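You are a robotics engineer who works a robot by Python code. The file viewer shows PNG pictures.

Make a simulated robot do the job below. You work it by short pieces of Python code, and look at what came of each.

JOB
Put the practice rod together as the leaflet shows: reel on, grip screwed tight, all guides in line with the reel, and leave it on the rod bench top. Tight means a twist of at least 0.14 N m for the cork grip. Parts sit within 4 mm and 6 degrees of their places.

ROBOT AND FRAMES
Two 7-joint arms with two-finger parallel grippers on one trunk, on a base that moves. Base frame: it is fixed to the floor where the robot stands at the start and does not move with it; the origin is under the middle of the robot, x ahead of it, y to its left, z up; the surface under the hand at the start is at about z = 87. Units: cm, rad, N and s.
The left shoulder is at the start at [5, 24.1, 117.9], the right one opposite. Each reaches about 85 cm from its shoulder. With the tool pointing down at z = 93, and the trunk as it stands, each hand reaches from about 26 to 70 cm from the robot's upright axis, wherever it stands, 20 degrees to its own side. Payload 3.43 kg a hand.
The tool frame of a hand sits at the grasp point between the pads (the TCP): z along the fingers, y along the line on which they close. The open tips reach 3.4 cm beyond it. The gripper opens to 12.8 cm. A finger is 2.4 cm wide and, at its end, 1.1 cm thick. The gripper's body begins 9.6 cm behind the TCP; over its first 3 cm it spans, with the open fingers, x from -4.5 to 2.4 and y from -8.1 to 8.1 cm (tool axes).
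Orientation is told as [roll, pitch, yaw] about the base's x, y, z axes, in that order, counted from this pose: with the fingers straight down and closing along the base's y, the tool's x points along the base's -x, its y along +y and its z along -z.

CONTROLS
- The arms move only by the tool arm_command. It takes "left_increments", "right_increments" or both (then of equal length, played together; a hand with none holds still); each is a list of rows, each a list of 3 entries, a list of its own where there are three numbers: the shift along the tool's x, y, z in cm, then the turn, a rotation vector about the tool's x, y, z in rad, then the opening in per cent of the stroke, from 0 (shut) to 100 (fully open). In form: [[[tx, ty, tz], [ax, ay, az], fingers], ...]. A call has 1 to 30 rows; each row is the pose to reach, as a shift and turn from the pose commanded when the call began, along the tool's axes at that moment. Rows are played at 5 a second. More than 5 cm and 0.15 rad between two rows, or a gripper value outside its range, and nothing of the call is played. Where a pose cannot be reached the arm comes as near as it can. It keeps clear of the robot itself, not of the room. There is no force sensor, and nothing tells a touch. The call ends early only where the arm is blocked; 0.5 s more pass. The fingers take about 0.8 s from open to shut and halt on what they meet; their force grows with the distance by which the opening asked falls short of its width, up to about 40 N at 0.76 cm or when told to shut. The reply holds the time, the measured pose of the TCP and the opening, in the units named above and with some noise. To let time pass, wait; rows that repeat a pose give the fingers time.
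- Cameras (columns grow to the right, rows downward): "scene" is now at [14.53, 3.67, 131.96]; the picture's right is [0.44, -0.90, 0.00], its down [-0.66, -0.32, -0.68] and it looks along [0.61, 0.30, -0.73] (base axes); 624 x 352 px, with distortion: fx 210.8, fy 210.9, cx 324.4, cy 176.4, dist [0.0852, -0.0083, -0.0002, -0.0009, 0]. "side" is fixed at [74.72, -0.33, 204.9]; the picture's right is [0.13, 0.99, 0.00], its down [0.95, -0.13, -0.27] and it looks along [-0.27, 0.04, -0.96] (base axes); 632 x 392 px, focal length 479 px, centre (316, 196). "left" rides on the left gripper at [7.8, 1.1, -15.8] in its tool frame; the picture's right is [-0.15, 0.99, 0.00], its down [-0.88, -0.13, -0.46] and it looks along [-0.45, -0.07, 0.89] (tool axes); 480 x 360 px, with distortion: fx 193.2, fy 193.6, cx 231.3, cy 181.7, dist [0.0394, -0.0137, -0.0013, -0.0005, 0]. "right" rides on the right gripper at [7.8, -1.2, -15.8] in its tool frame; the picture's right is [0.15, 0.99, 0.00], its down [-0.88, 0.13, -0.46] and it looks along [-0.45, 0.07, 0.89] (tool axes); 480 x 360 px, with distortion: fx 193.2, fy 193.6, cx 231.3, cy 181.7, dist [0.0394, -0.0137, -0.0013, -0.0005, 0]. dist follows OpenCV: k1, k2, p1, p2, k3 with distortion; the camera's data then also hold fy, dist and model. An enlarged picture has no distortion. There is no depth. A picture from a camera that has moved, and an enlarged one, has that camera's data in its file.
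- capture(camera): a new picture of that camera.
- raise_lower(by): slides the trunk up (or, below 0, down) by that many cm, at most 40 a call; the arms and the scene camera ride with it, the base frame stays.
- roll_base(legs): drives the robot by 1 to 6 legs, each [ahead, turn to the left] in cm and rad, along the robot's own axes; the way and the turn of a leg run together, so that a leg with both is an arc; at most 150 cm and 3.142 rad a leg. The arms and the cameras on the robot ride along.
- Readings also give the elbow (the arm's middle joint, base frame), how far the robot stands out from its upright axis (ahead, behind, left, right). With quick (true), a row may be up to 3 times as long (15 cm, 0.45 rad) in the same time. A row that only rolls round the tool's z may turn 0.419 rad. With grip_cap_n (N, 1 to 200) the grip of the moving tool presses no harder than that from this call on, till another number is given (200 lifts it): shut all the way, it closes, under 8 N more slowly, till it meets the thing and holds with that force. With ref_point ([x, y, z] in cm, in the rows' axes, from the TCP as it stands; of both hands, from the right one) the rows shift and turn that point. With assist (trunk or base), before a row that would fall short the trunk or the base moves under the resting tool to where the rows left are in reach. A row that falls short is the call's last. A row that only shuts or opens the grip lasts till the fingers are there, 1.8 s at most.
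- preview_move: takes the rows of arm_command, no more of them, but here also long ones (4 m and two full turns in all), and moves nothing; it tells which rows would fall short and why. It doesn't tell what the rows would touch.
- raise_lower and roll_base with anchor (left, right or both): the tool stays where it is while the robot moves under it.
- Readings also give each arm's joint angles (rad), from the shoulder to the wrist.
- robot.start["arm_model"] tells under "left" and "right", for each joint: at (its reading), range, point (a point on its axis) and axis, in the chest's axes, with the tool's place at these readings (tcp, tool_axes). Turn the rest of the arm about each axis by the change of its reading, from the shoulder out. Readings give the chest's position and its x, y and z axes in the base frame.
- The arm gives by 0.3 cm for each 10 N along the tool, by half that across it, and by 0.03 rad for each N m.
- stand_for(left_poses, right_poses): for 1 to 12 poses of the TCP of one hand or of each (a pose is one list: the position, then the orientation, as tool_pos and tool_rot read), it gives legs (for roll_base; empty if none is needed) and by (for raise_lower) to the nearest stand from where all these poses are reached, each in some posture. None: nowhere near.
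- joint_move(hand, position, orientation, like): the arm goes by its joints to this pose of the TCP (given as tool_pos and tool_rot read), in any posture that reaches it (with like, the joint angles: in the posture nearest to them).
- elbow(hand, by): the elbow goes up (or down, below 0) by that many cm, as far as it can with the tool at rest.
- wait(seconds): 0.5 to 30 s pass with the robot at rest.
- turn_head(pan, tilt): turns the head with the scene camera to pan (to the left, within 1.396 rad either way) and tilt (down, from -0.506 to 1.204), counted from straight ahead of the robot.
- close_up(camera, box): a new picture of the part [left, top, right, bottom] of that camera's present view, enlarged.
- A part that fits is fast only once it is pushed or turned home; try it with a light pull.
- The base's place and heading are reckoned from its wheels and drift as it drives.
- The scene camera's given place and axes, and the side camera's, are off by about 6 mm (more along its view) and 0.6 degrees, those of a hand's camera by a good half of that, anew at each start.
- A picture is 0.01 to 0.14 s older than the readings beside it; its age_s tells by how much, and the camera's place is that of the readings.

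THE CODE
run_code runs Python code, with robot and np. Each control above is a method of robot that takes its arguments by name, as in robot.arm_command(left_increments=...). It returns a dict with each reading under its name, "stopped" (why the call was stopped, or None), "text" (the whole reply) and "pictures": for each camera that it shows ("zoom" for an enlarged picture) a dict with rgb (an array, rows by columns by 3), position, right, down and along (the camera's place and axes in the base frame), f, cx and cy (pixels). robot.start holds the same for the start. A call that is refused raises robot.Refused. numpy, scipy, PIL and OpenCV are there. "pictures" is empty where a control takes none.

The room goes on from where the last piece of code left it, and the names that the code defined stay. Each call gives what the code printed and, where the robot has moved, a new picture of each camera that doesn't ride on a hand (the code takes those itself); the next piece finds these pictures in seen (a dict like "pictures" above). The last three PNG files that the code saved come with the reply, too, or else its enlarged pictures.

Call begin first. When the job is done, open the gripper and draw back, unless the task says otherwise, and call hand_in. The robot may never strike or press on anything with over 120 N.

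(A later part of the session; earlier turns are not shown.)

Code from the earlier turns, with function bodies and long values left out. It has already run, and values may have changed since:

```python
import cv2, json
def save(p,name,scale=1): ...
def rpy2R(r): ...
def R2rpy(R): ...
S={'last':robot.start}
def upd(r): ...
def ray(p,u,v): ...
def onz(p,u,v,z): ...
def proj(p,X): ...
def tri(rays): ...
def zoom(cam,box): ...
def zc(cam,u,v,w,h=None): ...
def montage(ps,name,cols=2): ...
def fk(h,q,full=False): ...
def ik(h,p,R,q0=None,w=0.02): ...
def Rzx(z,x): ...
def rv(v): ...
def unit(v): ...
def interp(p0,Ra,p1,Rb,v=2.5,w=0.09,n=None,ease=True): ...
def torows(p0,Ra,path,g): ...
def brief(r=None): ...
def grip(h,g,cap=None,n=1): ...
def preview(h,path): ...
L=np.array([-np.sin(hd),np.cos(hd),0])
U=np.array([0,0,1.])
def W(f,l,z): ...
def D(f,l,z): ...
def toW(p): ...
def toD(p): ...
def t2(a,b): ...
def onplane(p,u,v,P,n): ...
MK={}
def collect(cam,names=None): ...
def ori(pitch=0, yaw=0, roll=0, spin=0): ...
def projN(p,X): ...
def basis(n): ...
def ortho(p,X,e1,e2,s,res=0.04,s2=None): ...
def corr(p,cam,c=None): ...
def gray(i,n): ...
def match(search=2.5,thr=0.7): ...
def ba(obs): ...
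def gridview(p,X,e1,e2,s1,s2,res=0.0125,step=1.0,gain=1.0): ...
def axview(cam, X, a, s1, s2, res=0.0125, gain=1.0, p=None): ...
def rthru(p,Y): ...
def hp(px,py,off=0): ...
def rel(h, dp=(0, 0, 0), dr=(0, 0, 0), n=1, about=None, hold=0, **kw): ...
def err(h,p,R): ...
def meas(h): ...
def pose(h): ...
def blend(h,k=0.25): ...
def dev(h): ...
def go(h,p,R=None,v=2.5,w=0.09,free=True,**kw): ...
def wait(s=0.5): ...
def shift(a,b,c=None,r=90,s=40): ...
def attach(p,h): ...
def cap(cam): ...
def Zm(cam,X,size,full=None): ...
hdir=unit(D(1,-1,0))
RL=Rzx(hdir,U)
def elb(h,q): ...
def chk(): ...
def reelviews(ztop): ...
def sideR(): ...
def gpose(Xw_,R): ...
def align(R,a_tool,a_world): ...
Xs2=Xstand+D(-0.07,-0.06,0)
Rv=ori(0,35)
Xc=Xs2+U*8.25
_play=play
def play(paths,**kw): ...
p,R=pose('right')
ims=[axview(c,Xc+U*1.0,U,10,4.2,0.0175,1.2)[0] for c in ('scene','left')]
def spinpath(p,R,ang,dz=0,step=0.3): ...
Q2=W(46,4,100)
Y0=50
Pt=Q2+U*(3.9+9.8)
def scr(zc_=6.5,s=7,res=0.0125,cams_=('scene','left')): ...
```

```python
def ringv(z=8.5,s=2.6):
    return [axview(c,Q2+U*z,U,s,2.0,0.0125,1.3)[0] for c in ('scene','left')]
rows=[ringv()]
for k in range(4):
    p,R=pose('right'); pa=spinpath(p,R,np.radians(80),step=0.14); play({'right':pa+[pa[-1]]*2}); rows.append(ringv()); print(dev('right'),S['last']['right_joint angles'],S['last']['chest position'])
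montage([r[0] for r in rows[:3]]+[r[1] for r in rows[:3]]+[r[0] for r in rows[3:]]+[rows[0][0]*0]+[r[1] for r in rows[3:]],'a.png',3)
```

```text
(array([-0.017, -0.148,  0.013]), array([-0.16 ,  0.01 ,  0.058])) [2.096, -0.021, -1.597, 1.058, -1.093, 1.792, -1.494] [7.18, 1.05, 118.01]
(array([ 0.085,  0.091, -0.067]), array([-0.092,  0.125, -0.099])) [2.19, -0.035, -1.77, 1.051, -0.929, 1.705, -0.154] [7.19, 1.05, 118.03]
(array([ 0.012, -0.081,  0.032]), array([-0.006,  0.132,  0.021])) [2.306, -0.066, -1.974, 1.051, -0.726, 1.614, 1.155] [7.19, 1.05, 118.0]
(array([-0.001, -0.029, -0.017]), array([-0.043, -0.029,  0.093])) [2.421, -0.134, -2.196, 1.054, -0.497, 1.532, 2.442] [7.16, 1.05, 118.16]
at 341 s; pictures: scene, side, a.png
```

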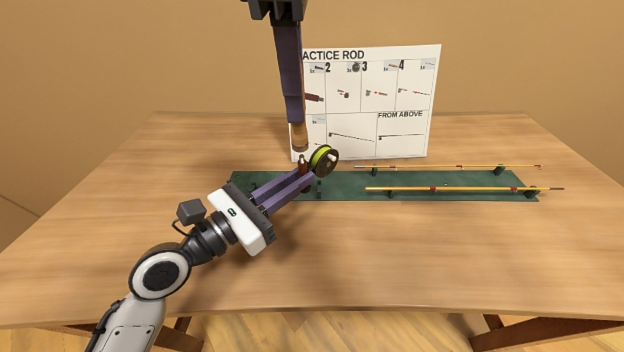

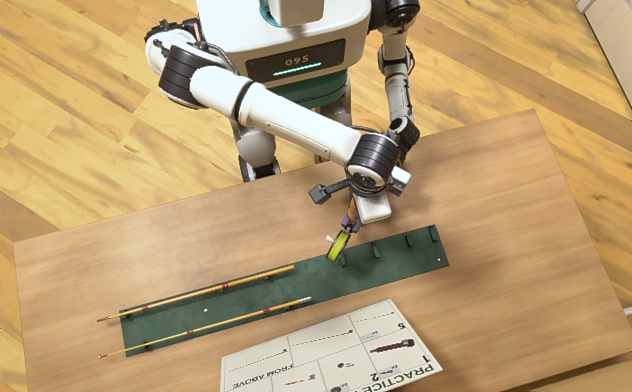

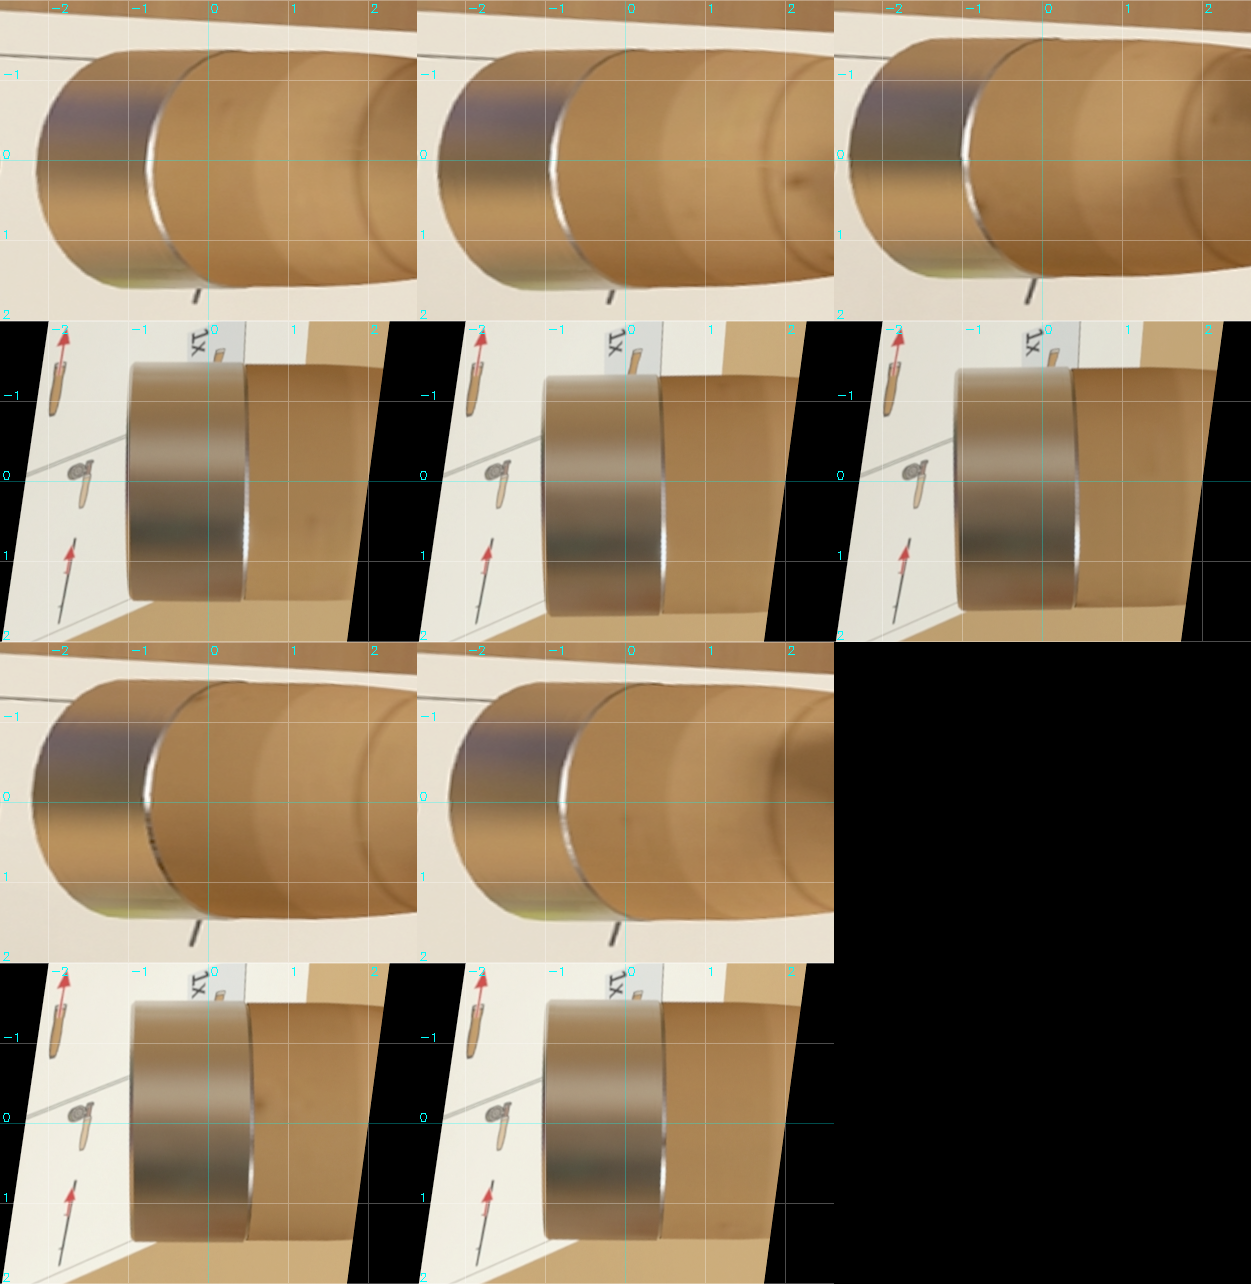

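```python
p,R=pose('right'); pa=spinpath(p,R,-np.radians(320),step=0.2); play({'right':pa+[pa[-1]]*2}); brief()
rel('right',D(0.07,0.07,-2.4),n=8,hold=2)
def lv(z=4,s=3.5): return axview('left',Q2+U*z,U,s,2.0,0.0125,1.5)[0]
ims=[]
def rimcmd(): return round(float(pose('right')[0][2]-Pt[2]+3.9),2)
ims.append(lv()); ims.append(axview('scene',Q2+U*4,U,3.5,2.0,0.0125,1.5)[0]); print(rimcmd(),dev('right'),dev('left'))
for d in (0.7,0.3,0.25,0.25):
    rel('right',-U*d,n=4,hold=2); ims.append(lv()); print(rimcmd(),dev('right'),dev('left'))
montage(ims,'a.png',2)
```

```text
L [50.85, 12.21, 100.05] [0.453, 1.57, 2.942] w 1.67 q [-0.168, 0.206, -0.183, 2.272, 1.025, -0.672, 2.429]
R [52.24, 10.92, 117.25] [0.0, 0.001, 1.004] w 2.56 q [1.997, -0.026, -1.428, 1.056, -1.25, 1.881, -2.848]
5.12 (array([-0.212,  0.132, -0.137]), array([0.059, 0.137, 0.215])) (array([0.108, 0.035, 0.037]), array([ 0.051,  0.14 , -0.054]))
4.42 (array([-0.032, -0.033, -0.027]), array([0.059, 0.137, 0.215])) (array([0.108, 0.035, 0.037]), array([0.031, 0.086, 0.118]))
4.12 (array([-0.176,  0.026, -0.037]), array([0.059, 0.137, 0.215])) (array([0.108, 0.035, 0.037]), array([0.032, 0.086, 0.003]))
3.87 (array([-0.006,  0.014, -0.047]), array([-0.176,  0.035,  0.158])) (array([ 0.162, -0.013,  0.037]), array([-0.026,  0.027,  0.071]))
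3.62 (array([-0.012, -0.036, -0.007]), array([-0.102,  0.123,  0.158])) (array([-0.057,  0.087, -0.082]), array([0.011, 0.033, 0.003]))
at 355 s; pictures: scene, side, a.png
```

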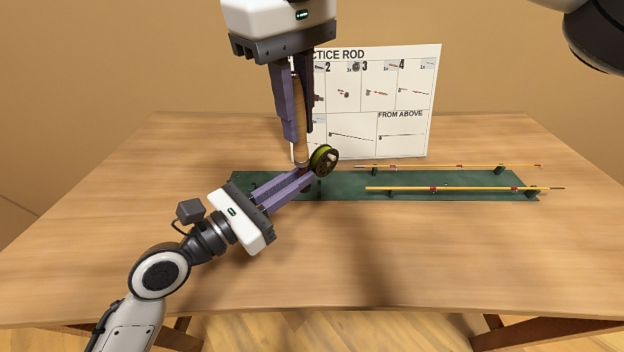

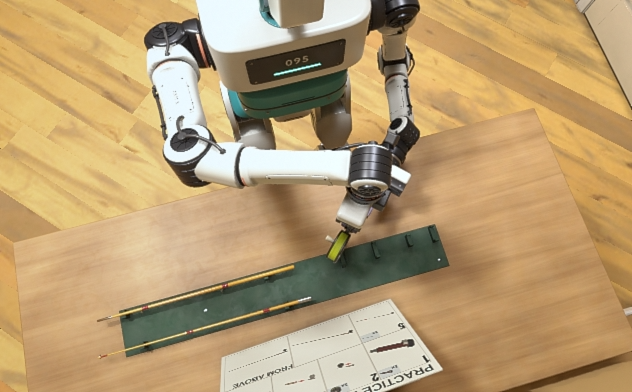

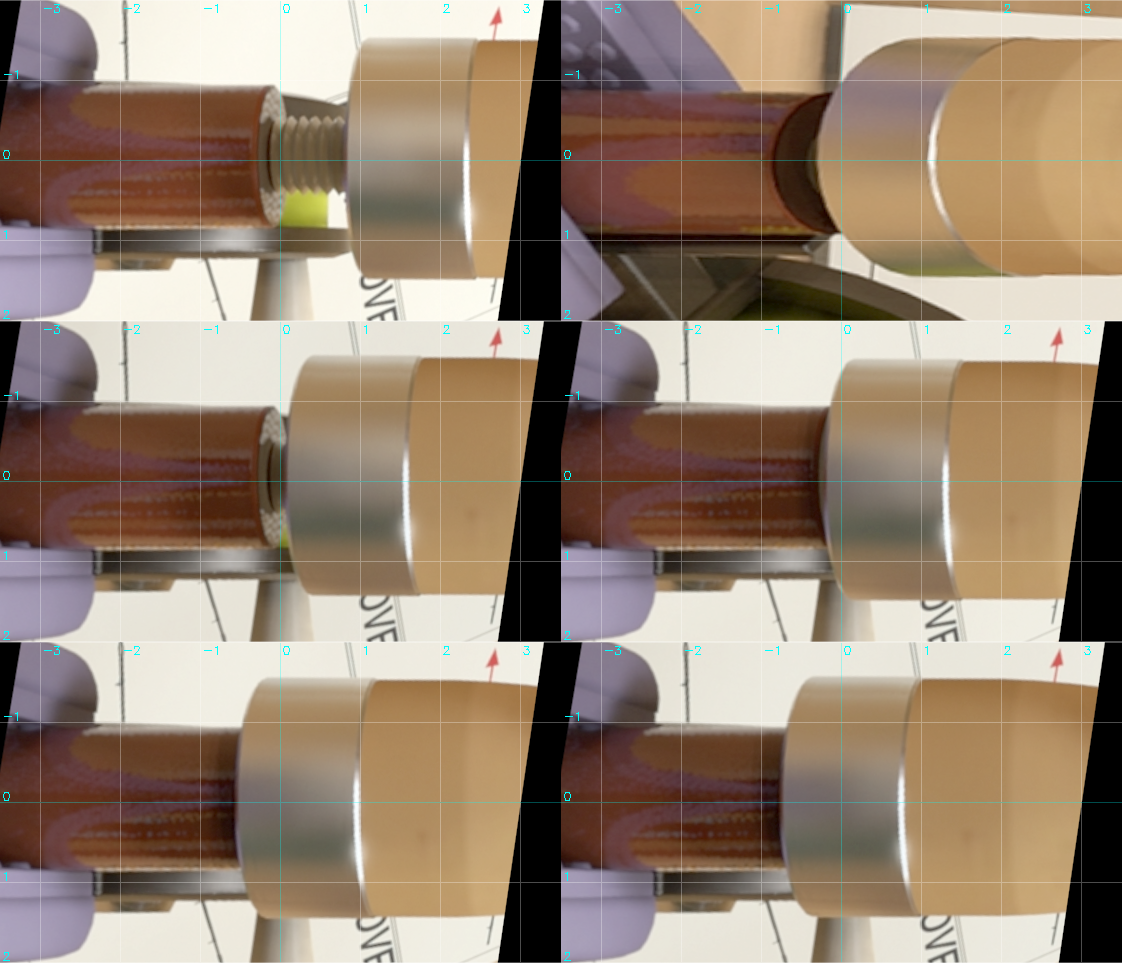

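```python
def ringz(show=None):
    p,R=pose('left'); X=p+R@np.array([4,0,1.9]); a=R[:,0]
    z=Zm('left',X,8.75); e2=unit(np.cross(unit(X-z['position']),a))
    im=ortho(z,X,a,e2,3.0,0.0125,0.5).astype(np.float32).mean(0)
    g=cv2.GaussianBlur(im[None],(0,0),1.0)[0]
    sat=(g[:,0]-g[:,2])/(g.sum(1)+1)
    x=(np.arange(len(g))-(len(g)-1)/2)*0.0125
    d=np.gradient(sat); m=(x>-1.2)&(x<2.6); i=np.argmax(np.where(m,d,-1))
    if show is not None: show.append(gridview(z,X,a,e2,3.5,2.0,0.0125,gain=1.5))
    return round(float(x[i]),3)
ims=[]; last=ringz(ims); print(rimcmd(),last)
for k in range(7):
    rel('right',-U*0.2,n=3,hold=2); r_=ringz(ims); print(rimcmd(),r_,round(r_-rimcmd(),2),dev('right'),dev('left'))
    if r_-rimcmd()>-2.62: break
montage(ims[-4:],'a.png',2)
```

```text
3.62 0.788
3.42 0.663 -2.76 (array([-0.068,  0.002,  0.073]), array([-0.088, -0.038,  0.158])) (array([-0.078,  0.08 , -0.082]), array([ 0.039,  0.083, -0.054]))
3.22 0.325 -2.9 (array([ 0.089, -0.029,  0.013]), array([-0.102,  0.123,  0.158])) (array([-0.066,  0.089, -0.073]), array([0.026, 0.088, 0.003]))
3.02 0.225 -2.79 (array([ 0.034, -0.062, -0.027]), array([0.096, 0.181, 0.158])) (array([-0.068,  0.079, -0.123]), array([0.073, 0.06 , 0.003]))
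2.82 0.225 -2.59 (array([-0.024, -0.044,  0.093]), array([0.257, 0.195, 0.044])) (array([-0.001,  0.049, -0.112]), array([ 0.153,  0.033, -0.054]))
at 359 s; pictures: scene, side, a.png
```

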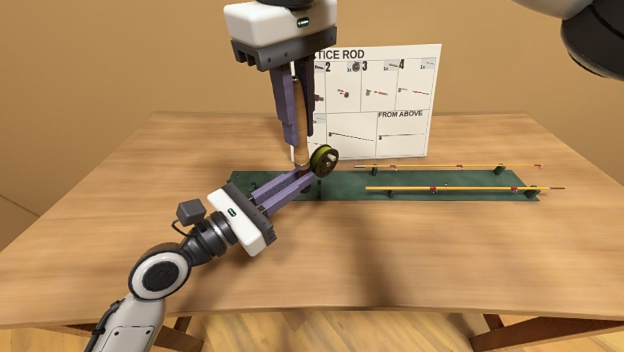

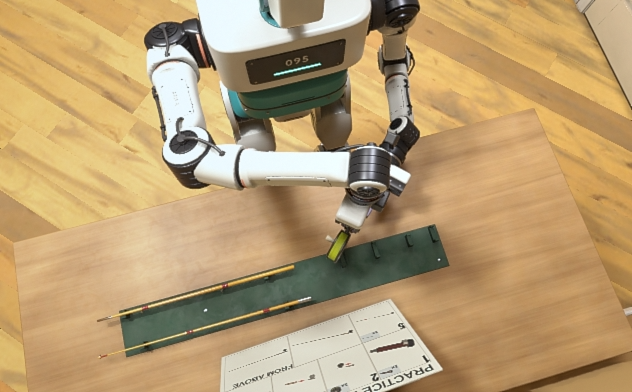

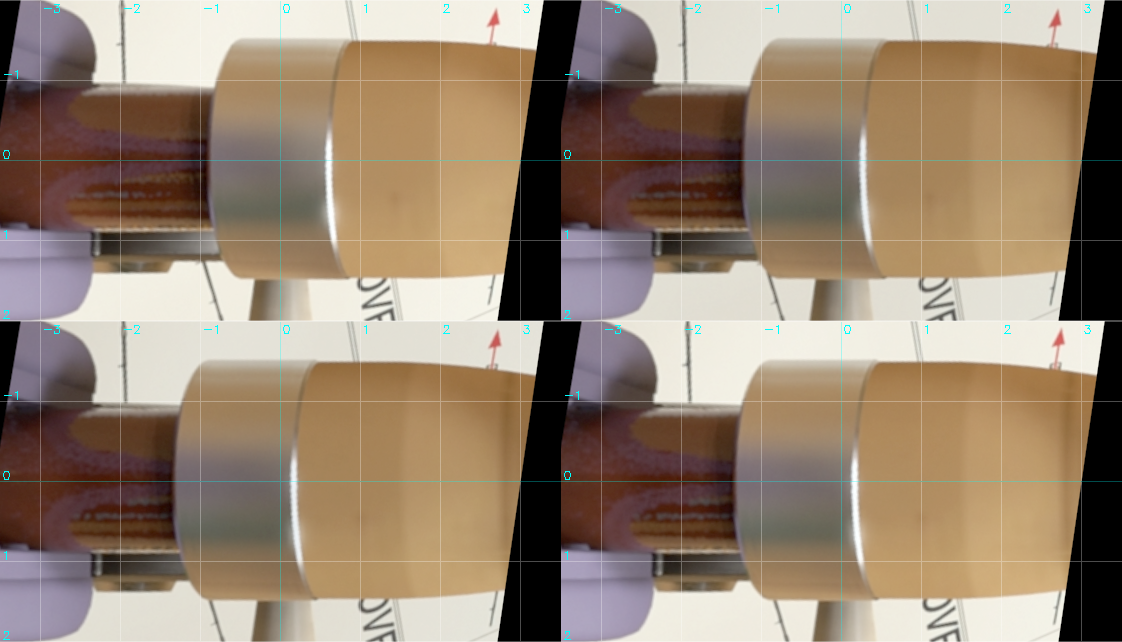

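```python
print(grip('right',0,cap=14))
ims=[]; print(ringz(ims))
for k in range(4):
    p,R=pose('right'); pa=spinpath(p,R,np.radians(80),dz=-0.03,step=0.14); play({'right':pa+[pa[-1]]*2})
    r_=ringz(ims); print(rimcmd(),r_,round(r_-rimcmd(),2),dev('right'),dev('left'),S['last']['right_grip_width'])
montage(ims,'a.png',2)
save(Zm('scene',Q2+U*4+hdir*2,24),'b.png')
```

```text
2.63
0.225
2.79 0.188 -2.6 (array([ 0.052, -0.004,  0.113]), array([ 0.224, -0.013,  0.23 ])) (array([ 0.021,  0.067, -0.073]), array([0.061, 0.197, 0.003])) 2.63
2.76 0.15 -2.61 (array([0.017, 0.031, 0.113]), array([ 0.099, -0.189, -0.156])) (array([ 0.024,  0.086, -0.062]), array([-0.064,  0.315, -0.043])) 2.63
2.73 0.113 -2.62 (array([ 0.023, -0.   ,  0.123]), array([0.097, 0.056, 0.135])) (array([ 0.051,  0.063, -0.023]), array([ 0.137,  0.291, -0.054])) 2.63
2.7 0.075 -2.62 (array([0.06 , 0.055, 0.223]), array([ 0.301, -0.257,  0.321])) (array([ 0.029,  0.046, -0.002]), array([ 0.234,  0.13 , -0.054])) 2.63
at 370 s; pictures: scene, side, a.png, b.png
```

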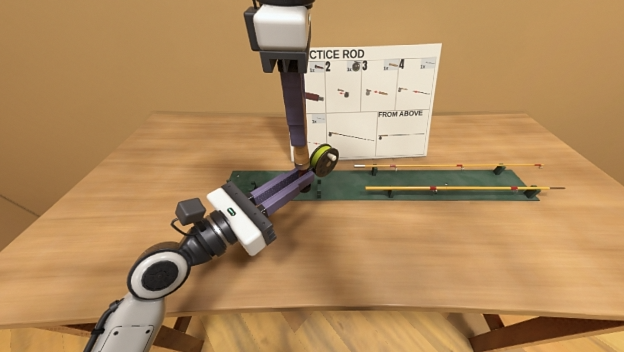

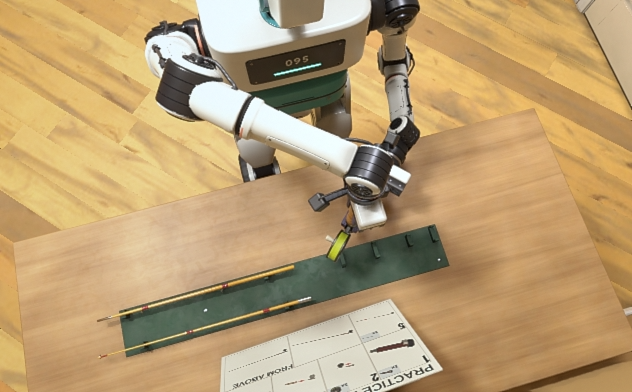

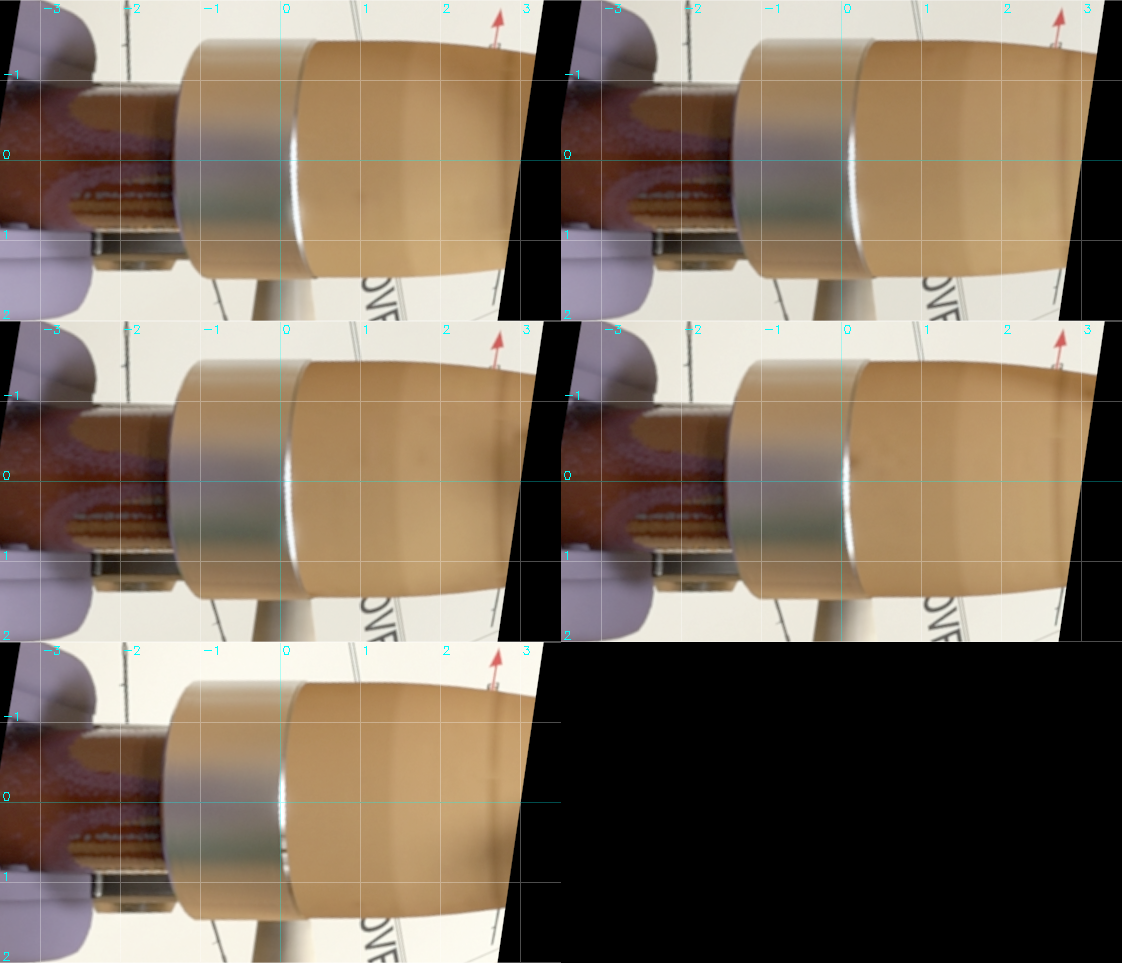

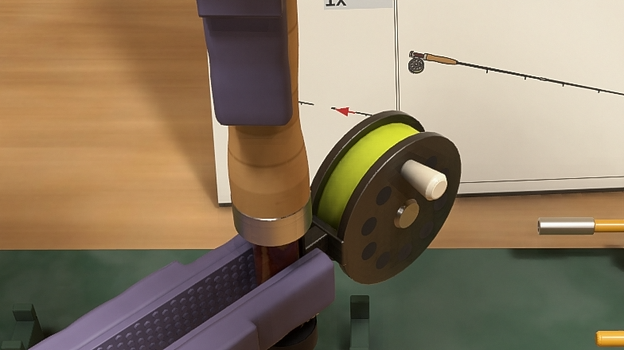

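```python
def ringz(show=None):
    p,R=pose('left'); X=p+R@np.array([4,0,1.9]); a=R[:,0]
    z=Zm('left',X,8.75); e2=unit(np.cross(unit(X-z['position']),a))
    im=ortho(z,X,a,e2,3.0,0.005,0.3).astype(np.float32).mean(0)
    g=cv2.GaussianBlur(im[None],(0,0),4.0)[0]
    x=(np.arange(len(g))-(len(g)-1)/2)*0.005
    d=np.gradient(g[:,1:].sum(1)); m=(x>-2.3)&(x<-1.0); i=np.argmax(np.where(m,d,-1))   # the ring's rim against the dark barrel
    if show is not None: show.append(gridview(z,X,a,e2,3.5,2.0,0.0125,gain=1.5))
    return round(float(x[i]),3)
def rewind(deg=320):
    grip('right',38)
    p,R=pose('right'); pa=spinpath(p,R,-np.radians(deg),step=0.25); play({'right':pa+[pa[-1]]*2})
def stroke(n=8,deg=40,cap=14,ims=None):
    grip('right',0,cap=cap); wait(0.5); last=ringz(); print('start',last,S['last']['right_grip_width'])
    for k in range(n):
        p,R=pose('right'); pa=spinpath(p,R,np.radians(deg),dz=-0.15*deg/360,step=0.12); play({'right':pa+[pa[-1]]})
        r_=ringz(ims); print(k,rimcmd(),r_,round(r_-last,3),'R',*dev('right'),'L',*dev('left'))
        if last-r_<0.006*deg/40: return False
        last=r_
    return True
print(ringz()); rel('right',U*0.15,n=2); rewind(); print(ringz()); brief()
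ims=[]; print(stroke(ims=ims)); montage(ims[-4:],'a.png',2)
```

```text
-1.465
-1.465
L [50.7, 12.28, 99.98] [0.431, 1.568, 2.917] w 1.67 q [-0.169, 0.206, -0.183, 2.272, 1.023, -0.672, 2.429]
R [52.42, 10.92, 112.57] [0.003, 0.001, 1.004] w 4.81 q [1.909, 0.016, -1.452, 1.175, -1.297, 1.808, -2.8]
start -1.46 2.65
0 2.83 -1.48 -0.02 R [-0.044 -0.122 -0.041] [ 0.164 -0.102  0.108] L [-0.023  0.113 -0.023] [ 0.085  0.045 -0.169]
1 2.81 -1.495 -0.015 R [-0.03  -0.094  0.056] [ 0.038 -0.105 -0.171] L [-0.031  0.124 -0.002] [-0.064  0.07  -0.101]
2 2.8 -1.515 -0.02 R [-0.03  -0.094  0.023] [ 0.035 -0.14  -0.163] L [-0.041  0.125 -0.032] [ 0.029 -0.073  0.014]
3 2.78 -1.535 -0.02 R [-0.041 -0.022  0.019] [ 0.153 -0.208 -0.041] L [-0.061  0.128 -0.032] [-0.046 -0.064 -0.054]
4 2.76 -1.555 -0.02 R [-0.078  0.003  0.046] [-0.137 -0.393 -0.034] L [ 0.006  0.099 -0.002] [-0.196 -0.205  0.014]
5 2.75 -1.57 -0.015 R [-0.004 -0.047  0.023] [-0.026  0.019 -0.094] L [ 0.035  0.095 -0.023] [-0.025  0.028  0.014]
6 2.73 -1.59 -0.02 R [-0.044 -0.042  0.029] [-0.007  0.031 -0.316] L [ 0.025  0.096 -0.013] [-0.047 -0.012  0.014]
7 2.71 -1.61 -0.02 R [-0.092 -0.025 -0.044] [ 0.015  0.143 -0.194] L [ 0.048  0.114 -0.013] [-0.131  0.082  0.129]
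True
at 393 s; pictures: scene, side, a.png
```

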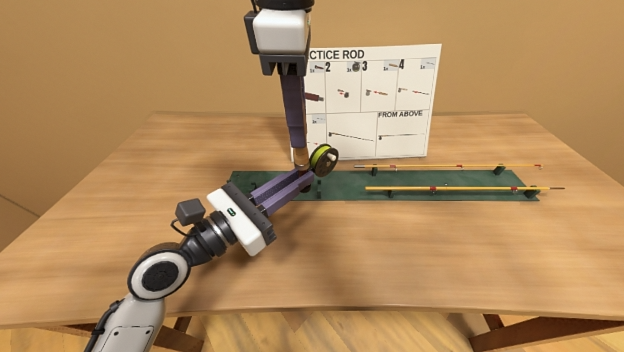

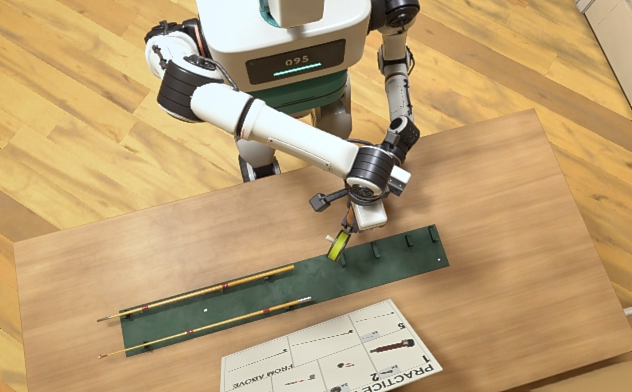

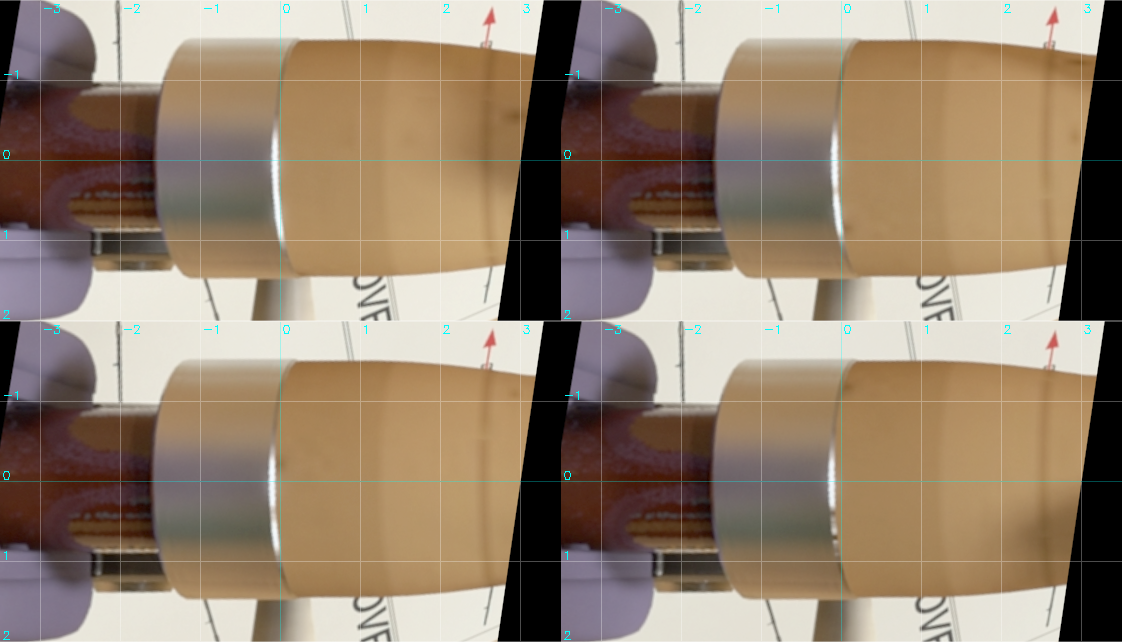

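```python
rewind(); print(ringz())
ims=[]; done=not stroke(ims=ims); print(done); montage(ims[-4:],'a.png',2); brief()
```

```text
-1.605
start -1.61 2.6
0 2.7 -1.63 -0.02 R [-0.011 -0.026 -0.047] [-0.139 -0.039  0.051] L [-0.025  0.022  0.028] [ 0.01  -0.006  0.014]
1 2.68 -1.645 -0.015 R [-0.086  0.014 -0.081] [-0.04  -0.126 -0.056] L [-0.036  0.014  0.057] [-0.135 -0.1   -0.043]
2 2.66 -1.665 -0.02 R [ 0.005  0.022 -0.124] [-0.151  0.037  0.123] L [-0.024  0.032 -0.002] [-0.147  0.056 -0.043]
3 2.65 -1.685 -0.02 R [-0.135  0.031 -0.097] [-0.102 -0.237  0.016] L [-0.043  0.035  0.037] [-0.045 -0.001  0.014]
4 2.63 -1.7 -0.015 R [-0.122 -0.102 -0.031] [-0.102 -0.109  0.195] L [0.005 0.018 0.028] [-0.055  0.139  0.186]
5 2.61 -1.715 -0.015 R [-0.12  -0.082 -0.044] [-0.129  0.095  0.021] L [0.006 0.028 0.017] [ 0.004  0.206 -0.043]
6 2.6 -1.735 -0.02 R [-0.157 -0.057 -0.027] [-0.029 -0.211 -0.144] L [-0.015  0.021  0.028] [0.007 0.034 0.061]
7 2.58 -1.75 -0.015 R [ 0.065 -0.137 -0.081] [-0.1   -0.143 -0.079] L [0.015 0.017 0.007] [0.084 0.047 0.003]
False
L [50.76, 12.18, 100.02] [-0.187, 1.569, 2.301] w 1.67 q [-0.168, 0.206, -0.183, 2.272, 1.021, -0.672, 2.431]
R [52.38, 10.95, 112.3] [-0.003, 0.001, 1.702] w 2.6 q [2.346, -0.094, -2.157, 1.18, -0.602, 1.419, 2.519]
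at 416 s; pictures: scene, side, a.png
```

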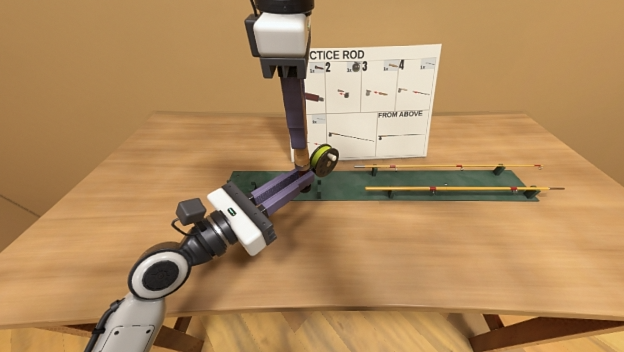

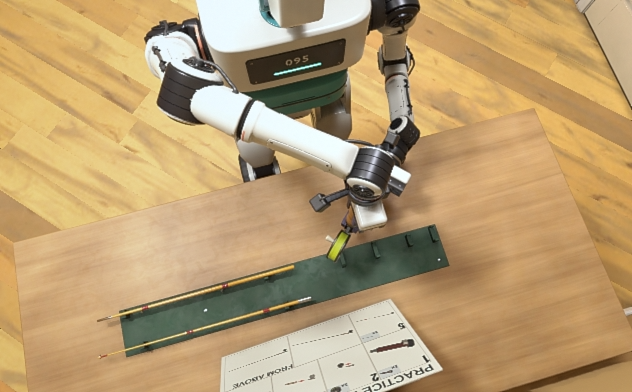

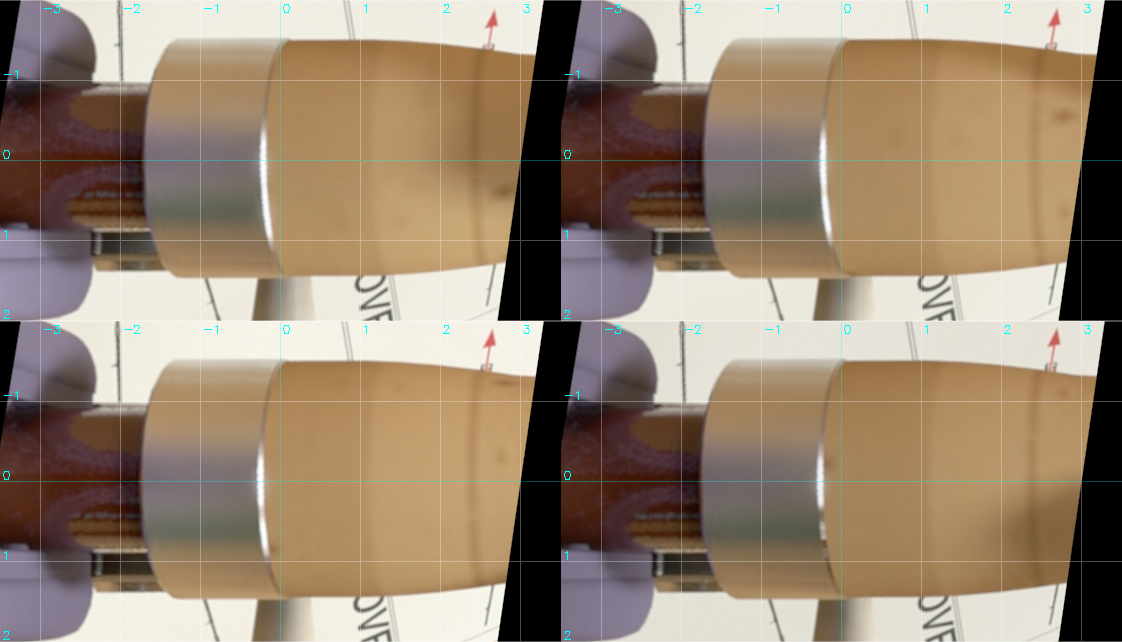

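```python
rewind(); print(ringz())
grip('right',0,cap=14); wait(0.5)
def corkL():
    p,R=pose('left'); X=p+R@np.array([5.3,0,1.9]); a=R[:,0]
    z=Zm('left',X,7); e2=unit(np.cross(unit(X-z['position']),a)); e3=unit(np.cross(a,e2))
    if e3@(z['position']-X)<0: e3=-e3
    # the cork's surface unrolled: rows = angle (0.5 degree a pixel), columns = height
    th=np.radians(np.arange(-65,65.1,0.5)); xs=np.arange(-1.5,1.3,0.0125)
    P=X+xs[None,:,None]*a+1.46*(np.cos(th)[:,None,None]*e3+np.sin(th)[:,None,None]*e2)
    uv=projN(z,P).astype(np.float32); im=cv2.remap(z['rgb'],uv[...,0],uv[...,1],cv2.INTER_LINEAR).astype(np.float32).mean(-1)
    return np.clip(128+900*(cv2.GaussianBlur(im,(0,0),1.2)/(cv2.GaussianBlur(im,(0,0),12)+1)-1),0,255).astype(np.uint8)
def g3(i): return np.dstack([i]*3)
cs_=[corkL()]; hist=[ringz()]
for k in range(16):
    p,R=pose('right'); pa=spinpath(p,R,np.radians(20),dz=-0.15*20/360,step=0.08); play({'right':pa+[pa[-1]]})
    hist.append(ringz()); cs_.append(corkL()); print(k,hist[-1],'R',*dev('right'),'L',*dev('left'),S['last']['right_grip_width'])
    if len(hist)>2 and hist[-3]-hist[-1]<0.008: break
montage([g3(c) for c in cs_[-12:]],'a.png',6); brief()
```

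```text
-1.755
0 -1.765 R [0.021 0.061 0.018] [-0.365 -0.227 -0.011] L [-0.011  0.202  0.028] [-0.1   -0.041  0.014] 2.64
1 -1.775 R [-0.028 -0.003 -0.014] [-0.241 -0.115  0.108] L [ 0.006  0.18  -0.032] [-0.125  0.09   0.071] 2.64
2 -1.78 R [-0.053 -0.04   0.034] [-0.183 -0.215  0.283] L [0.005 0.17  0.028] [-0.042  0.008 -0.101] 2.64
3 -1.79 R [ 0.14  -0.107 -0.027] [-0.089 -0.097  0.115] L [0.013 0.159 0.017] [-0.013  0.033 -0.043] 2.64
4 -1.805 R [-0.049 -0.011 -0.039] [-0.124 -0.142  0.062] L [-0.016  0.162  0.007] [-0.044 -0.026 -0.043] 2.64
5 -1.81 R [-0.041 -0.022 -0.041] [-0.146 -0.144 -0.106] L [-0.016  0.162  0.007] [-0.032  0.023  0.014] 2.64
6 -1.82 R [-0.003 -0.037 -0.022] [-0.072 -0.086 -0.102] L [0.023 0.157 0.017] [-0.021  0.03   0.014] 2.64
7 -1.825 R [ 0.036 -0.052 -0.044] [0.035 0.14  0.188] L [ 0.023  0.157 -0.002] [0.011 0.206 0.129] 2.64
8 -1.835 R [ 0.023 -0.071 -0.026] [-0.029 -0.013  0.134] L [0.023 0.157 0.017] [0.079 0.191 0.003] 2.64
9 -1.845 R [-0.008 -0.077 -0.047] [ 0.025 -0.101  0.024] L [ 0.012  0.149 -0.002] [0.09  0.121 0.003] 2.64
10 -1.855 R [ 0.099  0.04  -0.139] [ 0.026  0.019 -0.087] L [ 0.025  0.167 -0.002] [0.119 0.17  0.061] 2.64
11 -1.865 R [ 0.079  0.043 -0.121] [-0.082  0.029 -0.151] L [0.012 0.149 0.007] [ 0.021  0.028 -0.054] 2.64
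12 -1.87 R [ 0.117  0.028 -0.142] [0.274 0.189 0.081] L [ 0.023  0.157 -0.002] [ 0.143  0.152 -0.054] 2.64
13 -1.88 R [ 0.069  0.044 -0.114] [ 0.022 -0.093  0.2  ] L [0.002 0.15  0.017] [ 0.077  0.055 -0.054] 2.64
14 -1.89 R [ 0.127  0.026 -0.136] [-0.031 -0.042  0.146] L [0.022 0.147 0.007] [0.135 0.159 0.118] 2.64
15 -1.9 R [ 0.07   0.054 -0.137] [ 0.014 -0.143  0.035] L [-0.005  0.171 -0.002] [ 0.034  0.018 -0.169] 2.64
L [50.72, 12.33, 100.01] [-0.084, 1.57, 2.401] w 1.67 q [-0.169, 0.208, -0.183, 2.272, 1.025, -0.672, 2.429]
R [52.36, 11.14, 112.11] [-0.003, -0.001, 1.704] w 2.64 q [2.342, -0.087, -2.15, 1.187, -0.611, 1.415, 2.522]
at 447 s; pictures: scene, side, a.png
```

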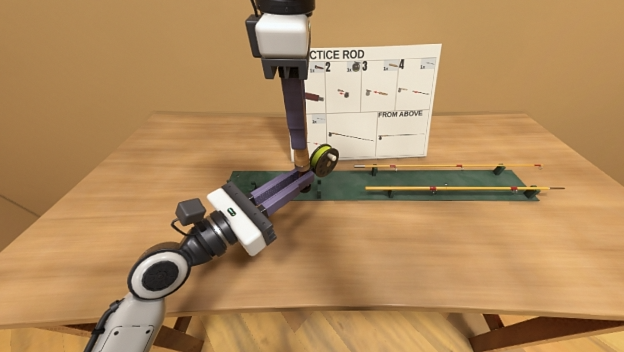

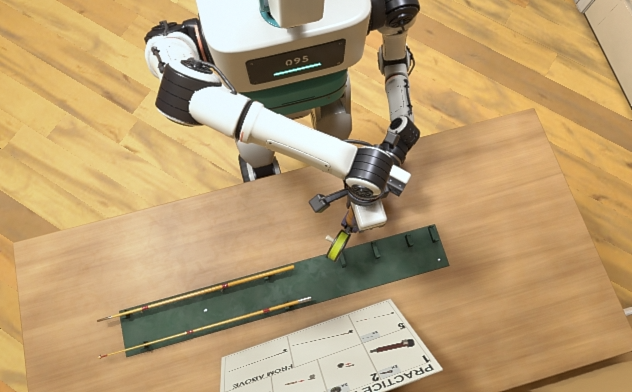

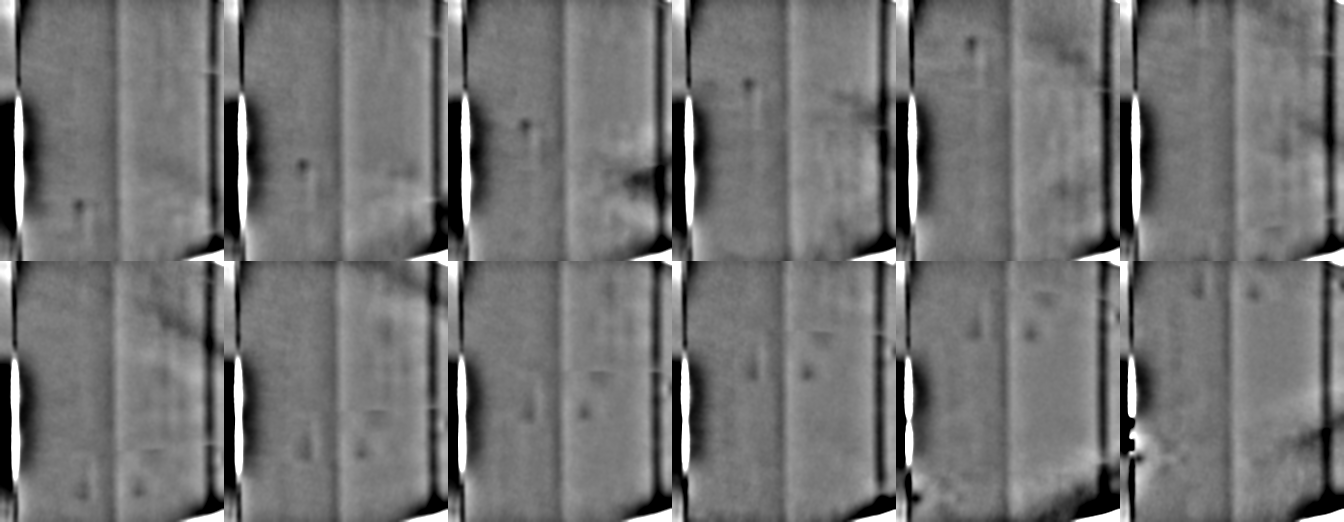

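```python
rewind(); print(ringz())
grip('right',0,cap=14); wait(0.5)
cs_=[corkL()]; hist=[ringz()]
for k in range(16):
    p,R=pose('right'); pa=spinpath(p,R,np.radians(20),dz=-0.15*20/360,step=0.08); play({'right':pa+[pa[-1]]})
    hist.append(ringz()); cs_.append(corkL()); print(k,hist[-1],'R',*dev('right'),'L',*dev('left'),S['last']['right_grip_width'])
    if len(hist)>2 and hist[-3]-hist[-1]<0.008: break
montage([g3(c) for c in cs_[-12:]],'a.png',6); brief()
ims=[];ringz(ims); montage([ims[0],Zm('scene',Q2+U*2+hdir*2,20)],'b.png')
```

```text
-1.9
0 -1.905 R [ 0.033 -0.072 -0.079] [-0.025  0.101  0.047] L [0.026 0.177 0.017] [-0.053  0.14  -0.043] 2.69
1 -1.915 R [ 0.04  -0.093 -0.101] [ 0.011  0.104 -0.064] L [ 0.023  0.157 -0.013] [ 0.     0.263 -0.158] 2.69
2 -1.925 R [ 0.003 -0.068 -0.072] [0.056 0.15  0.112] L [0.013 0.159 0.007] [-0.012  0.149 -0.043] 2.69
3 -1.93 R [ 0.033 -0.072 -0.054] [ 0.018 -0.027  0.001] L [0.033 0.156 0.037] [0.01  0.206 0.014] 2.69
4 -1.94 R [ 0.083  0.073 -0.266] [ 0.    -0.112 -0.053] L [ 0.013  0.159 -0.013] [0.086 0.188 0.061] 2.69
5 -1.95 R [ 0.074  0.084 -0.247] [-0.038 -0.105  0.009] L [ 0.013  0.159 -0.002] [ 0.105  0.109 -0.226] 2.69
6 -1.96 R [ 0.085  0.092 -0.219] [-0.129 -0.143  0.012] L [0.013 0.159 0.028] [ 0.159  0.136 -0.226] 2.68
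7 -1.965 R [ 0.121  0.057 -0.261] [-0.053  0.233  0.073] L [0.012 0.149 0.007] [ 0.113  0.239 -0.283] 2.6
8 -1.955 R [ 0.112  0.069 -0.242] [-0.184 -0.107 -0.037] L [-0.023  0.113 -0.002] [ 0.049 -0.34   0.462] 2.68
L [50.71, 12.27, 100.01] [-2.207, 1.565, 0.289] w 1.67 q [-0.176, 0.202, -0.187, 2.272, 1.021, -0.658, 2.419]
R [52.4, 11.16, 111.93] [0.003, -0.002, -2.137] w 2.68 q [2.091, 0.007, -1.752, 1.182, -1.026, 1.62, 0.267]
at 469 s; pictures: scene, side, a.png, b.png
```

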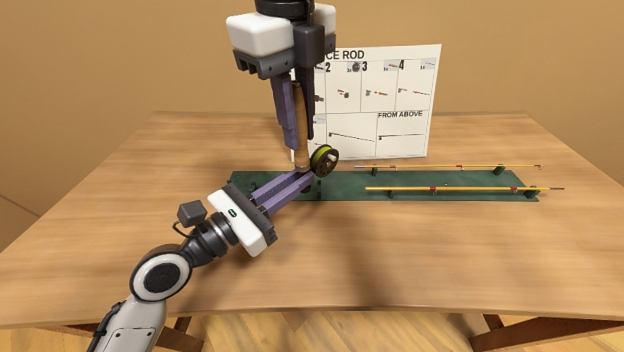

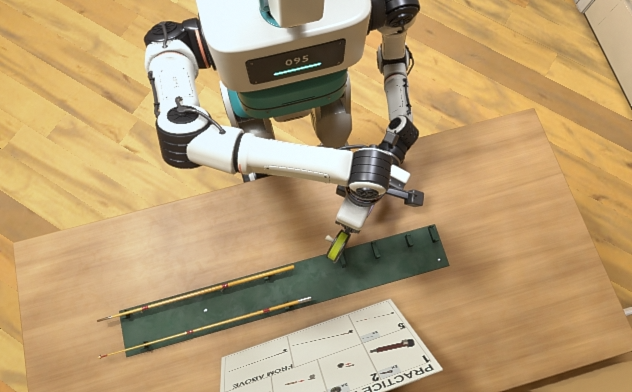

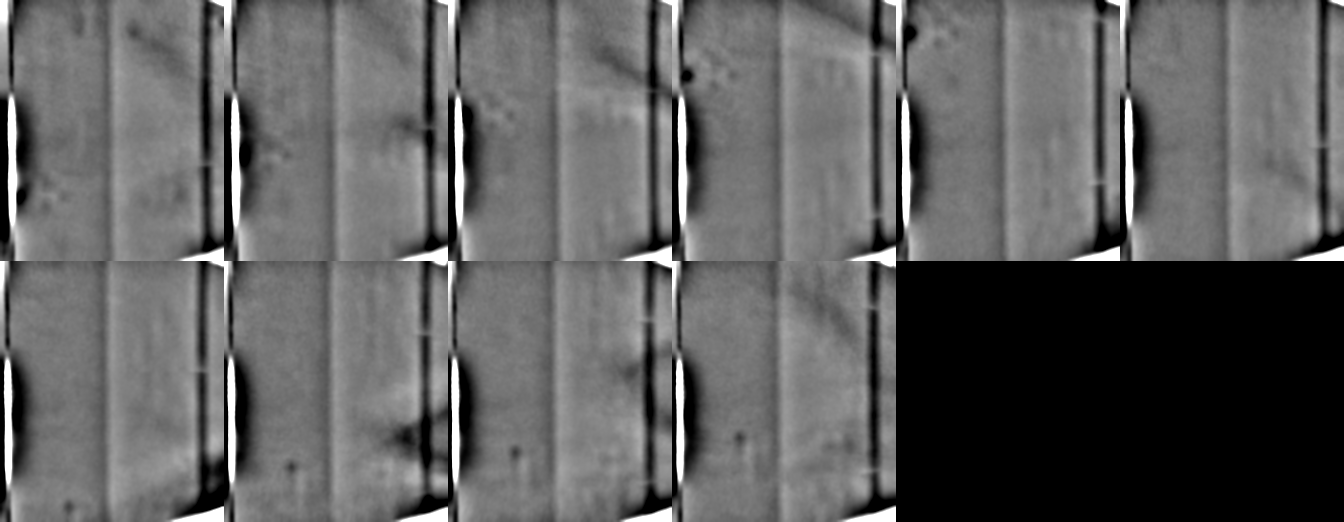

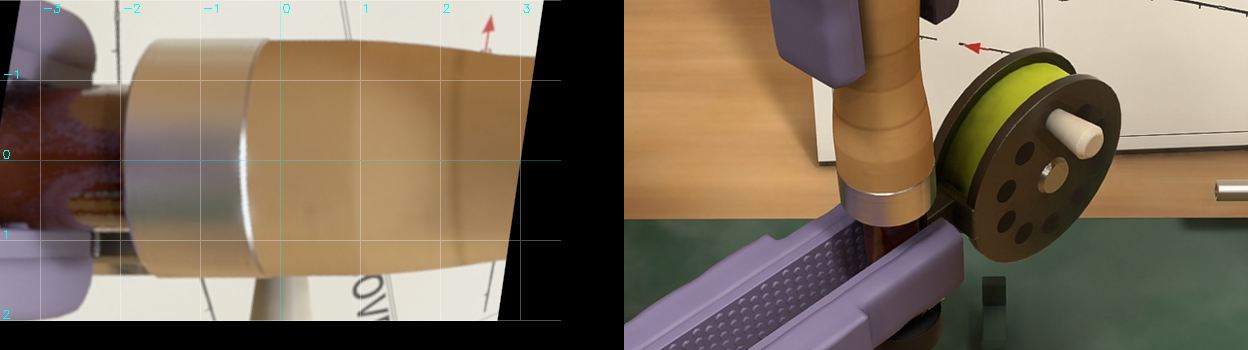

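```python
def plane_rot(a,b,X,e1,e2,s,res=0.04):
    A=ortho(a,X,e1,e2,s,res).astype(np.float32).mean(-1);B=ortho(b,X,e1,e2,s,res).astype(np.float32).mean(-1)
    m=cv2.erode(((A>0)&(B>0)).astype(np.uint8),np.ones((25,25),np.uint8))
    hp_=lambda I: cv2.GaussianBlur(I,(0,0),1.5)-cv2.GaussianBlur(I,(0,0),8)
    M=np.eye(2,3,dtype=np.float32)
    cc,M=cv2.findTransformECC(hp_(A),hp_(B),M,cv2.MOTION_EUCLIDEAN,(3,200,1e-7),m,1)
    c=np.array([(A.shape[1]-1)/2]*2+[1]); return round(cc,3),np.degrees(np.arctan2(M[1,0],M[0,0])),(M@c-c[:2])*res
fullR=cap('right'); fullL=cap('left')
save(fullR,'b.png',1.5); save(fullL,'c.png',1.5)
XR=W(52,-14,88); XL=MK['r7'][0]
a0_=dict(R=Zm('right',XR,22,fullR),L=Zm('left',XL,16,fullL),c=corkL(),q=(S['last']['right_joint angles'],S['last']['left_joint angles']))
montage([a0_['R'],a0_['L']],'a.png')
```

```text
at 469 s; pictures: b.png, c.png, a.png
```

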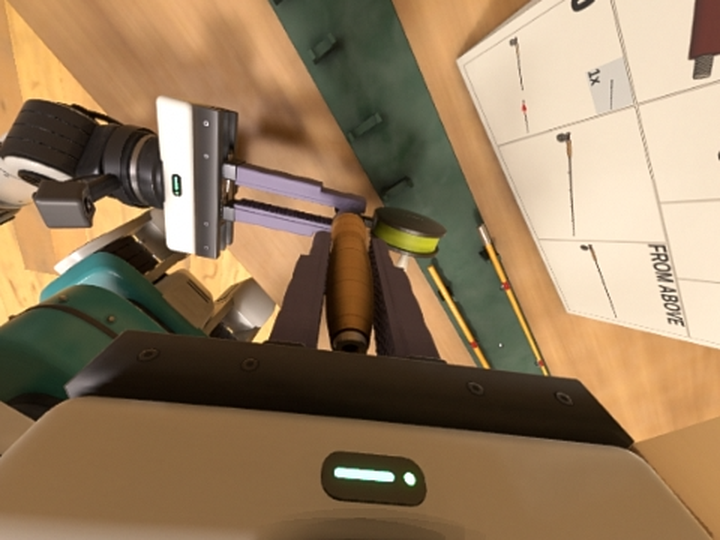

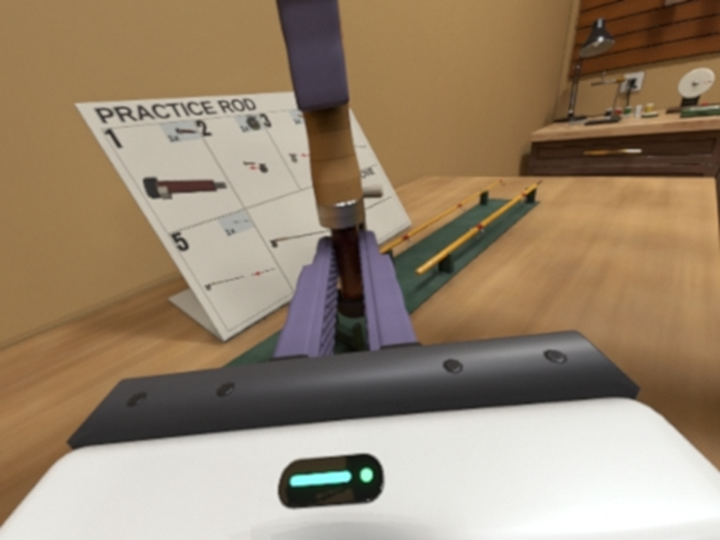

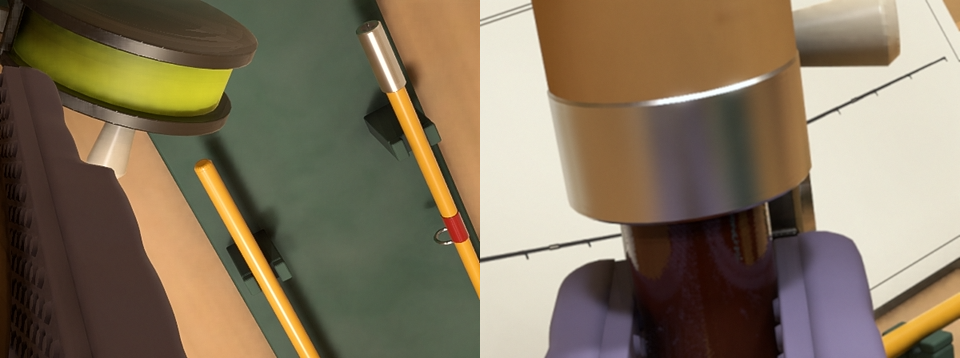

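```python
def snap():
    out={}
    fr=cap('right')
    for n in ('n5','r6','r7','F','s2','E'):
        u,v=proj(fr,MK[n][0])
        if 45<u<435 and 35<v<230: out[n]=attach(zc('right',round(u),round(v),80,60),'right')
    out['cr']=attach(zc('right',230,60,80,60),'right'); out['floor']=attach(zc('right',45,35,80,60),'right')
    out['lamp']=zc('left',420,45,80,60); out['cork']=corkL(); out['knob']=zc('left',240,135,60,45)
    return out
def springback(a,b):
    A=[];y=[]
    for n in a:
        if n in('lamp','cork','knob') or n not in b: continue
        z=a[n]; X=MK[n][0] if n in MK else onz(z,240,179,88 if n=='cr' else 0)
        s=shift(z,b[n],r=120 if n!='s2' else 40,s=40)-(np.array([b[n]['cx']-z['cx'],b[n]['cy']-z['cy']]))
        if abs(s[0])>60: continue
        c=pose('right')[0]; J=[]
        for k in range(6):
            d=np.zeros(6); d[k]=1e-4
            J.append((projN(z,X-d[:3]-np.cross(d[3:],X-c))-projN(z,X))/1e-4)
        A+=list(np.array(J).T); y+=list(s)
    A=np.array(A);y=np.array(y); x=np.linalg.lstsq(A,y,rcond=None)[0]
    print('right hand: shift',toD(x[:3]),'turn deg',np.degrees(toD(x[3:])),'res px',np.abs(A@x-y).max().round(2),'-> N m',round(x[5]/0.03,3))
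    s=shift(a['lamp'],b['lamp'],r=120); z=a['lamp']; o,d0=ray(z,240,179); o,d1=ray(z,240+s[0],179+s[1])
    dy=-(np.arctan2(d1[1],d1[0])-np.arctan2(d0[1],d0[0])); print('left hand: turn deg',np.degrees(dy).round(3),'-> N m',round(dy/0.03,3))
A0=snap(); grip('right',38); wait(1.0); A1=snap(); springback(A0,A1); brief()
montage([g3(A0['cork']),g3(A1['cork'])],'a.png'); montage([A0['knob'],A1['knob'],A0['lamp'],A1['lamp']],'b.png')
```

```text
right hand: shift [-0.001 -0.024 -0.01 ] turn deg [ 0.057 -0.02  -0.092] res px 0.25 -> N m -0.054
left hand: turn deg -0.008 -> N m -0.005
L [50.73, 12.21, 99.92] [-1.641, 1.569, 0.854] w 1.67 q [-0.176, 0.201, -0.187, 2.272, 1.016, -0.661, 2.423]
R [52.42, 11.17, 111.93] [0.003, -0.002, -2.137] w 4.88 q [2.091, 0.007, -1.752, 1.182, -1.026, 1.62, 0.267]
at 471 s; pictures: scene, side, a.png, b.png
```

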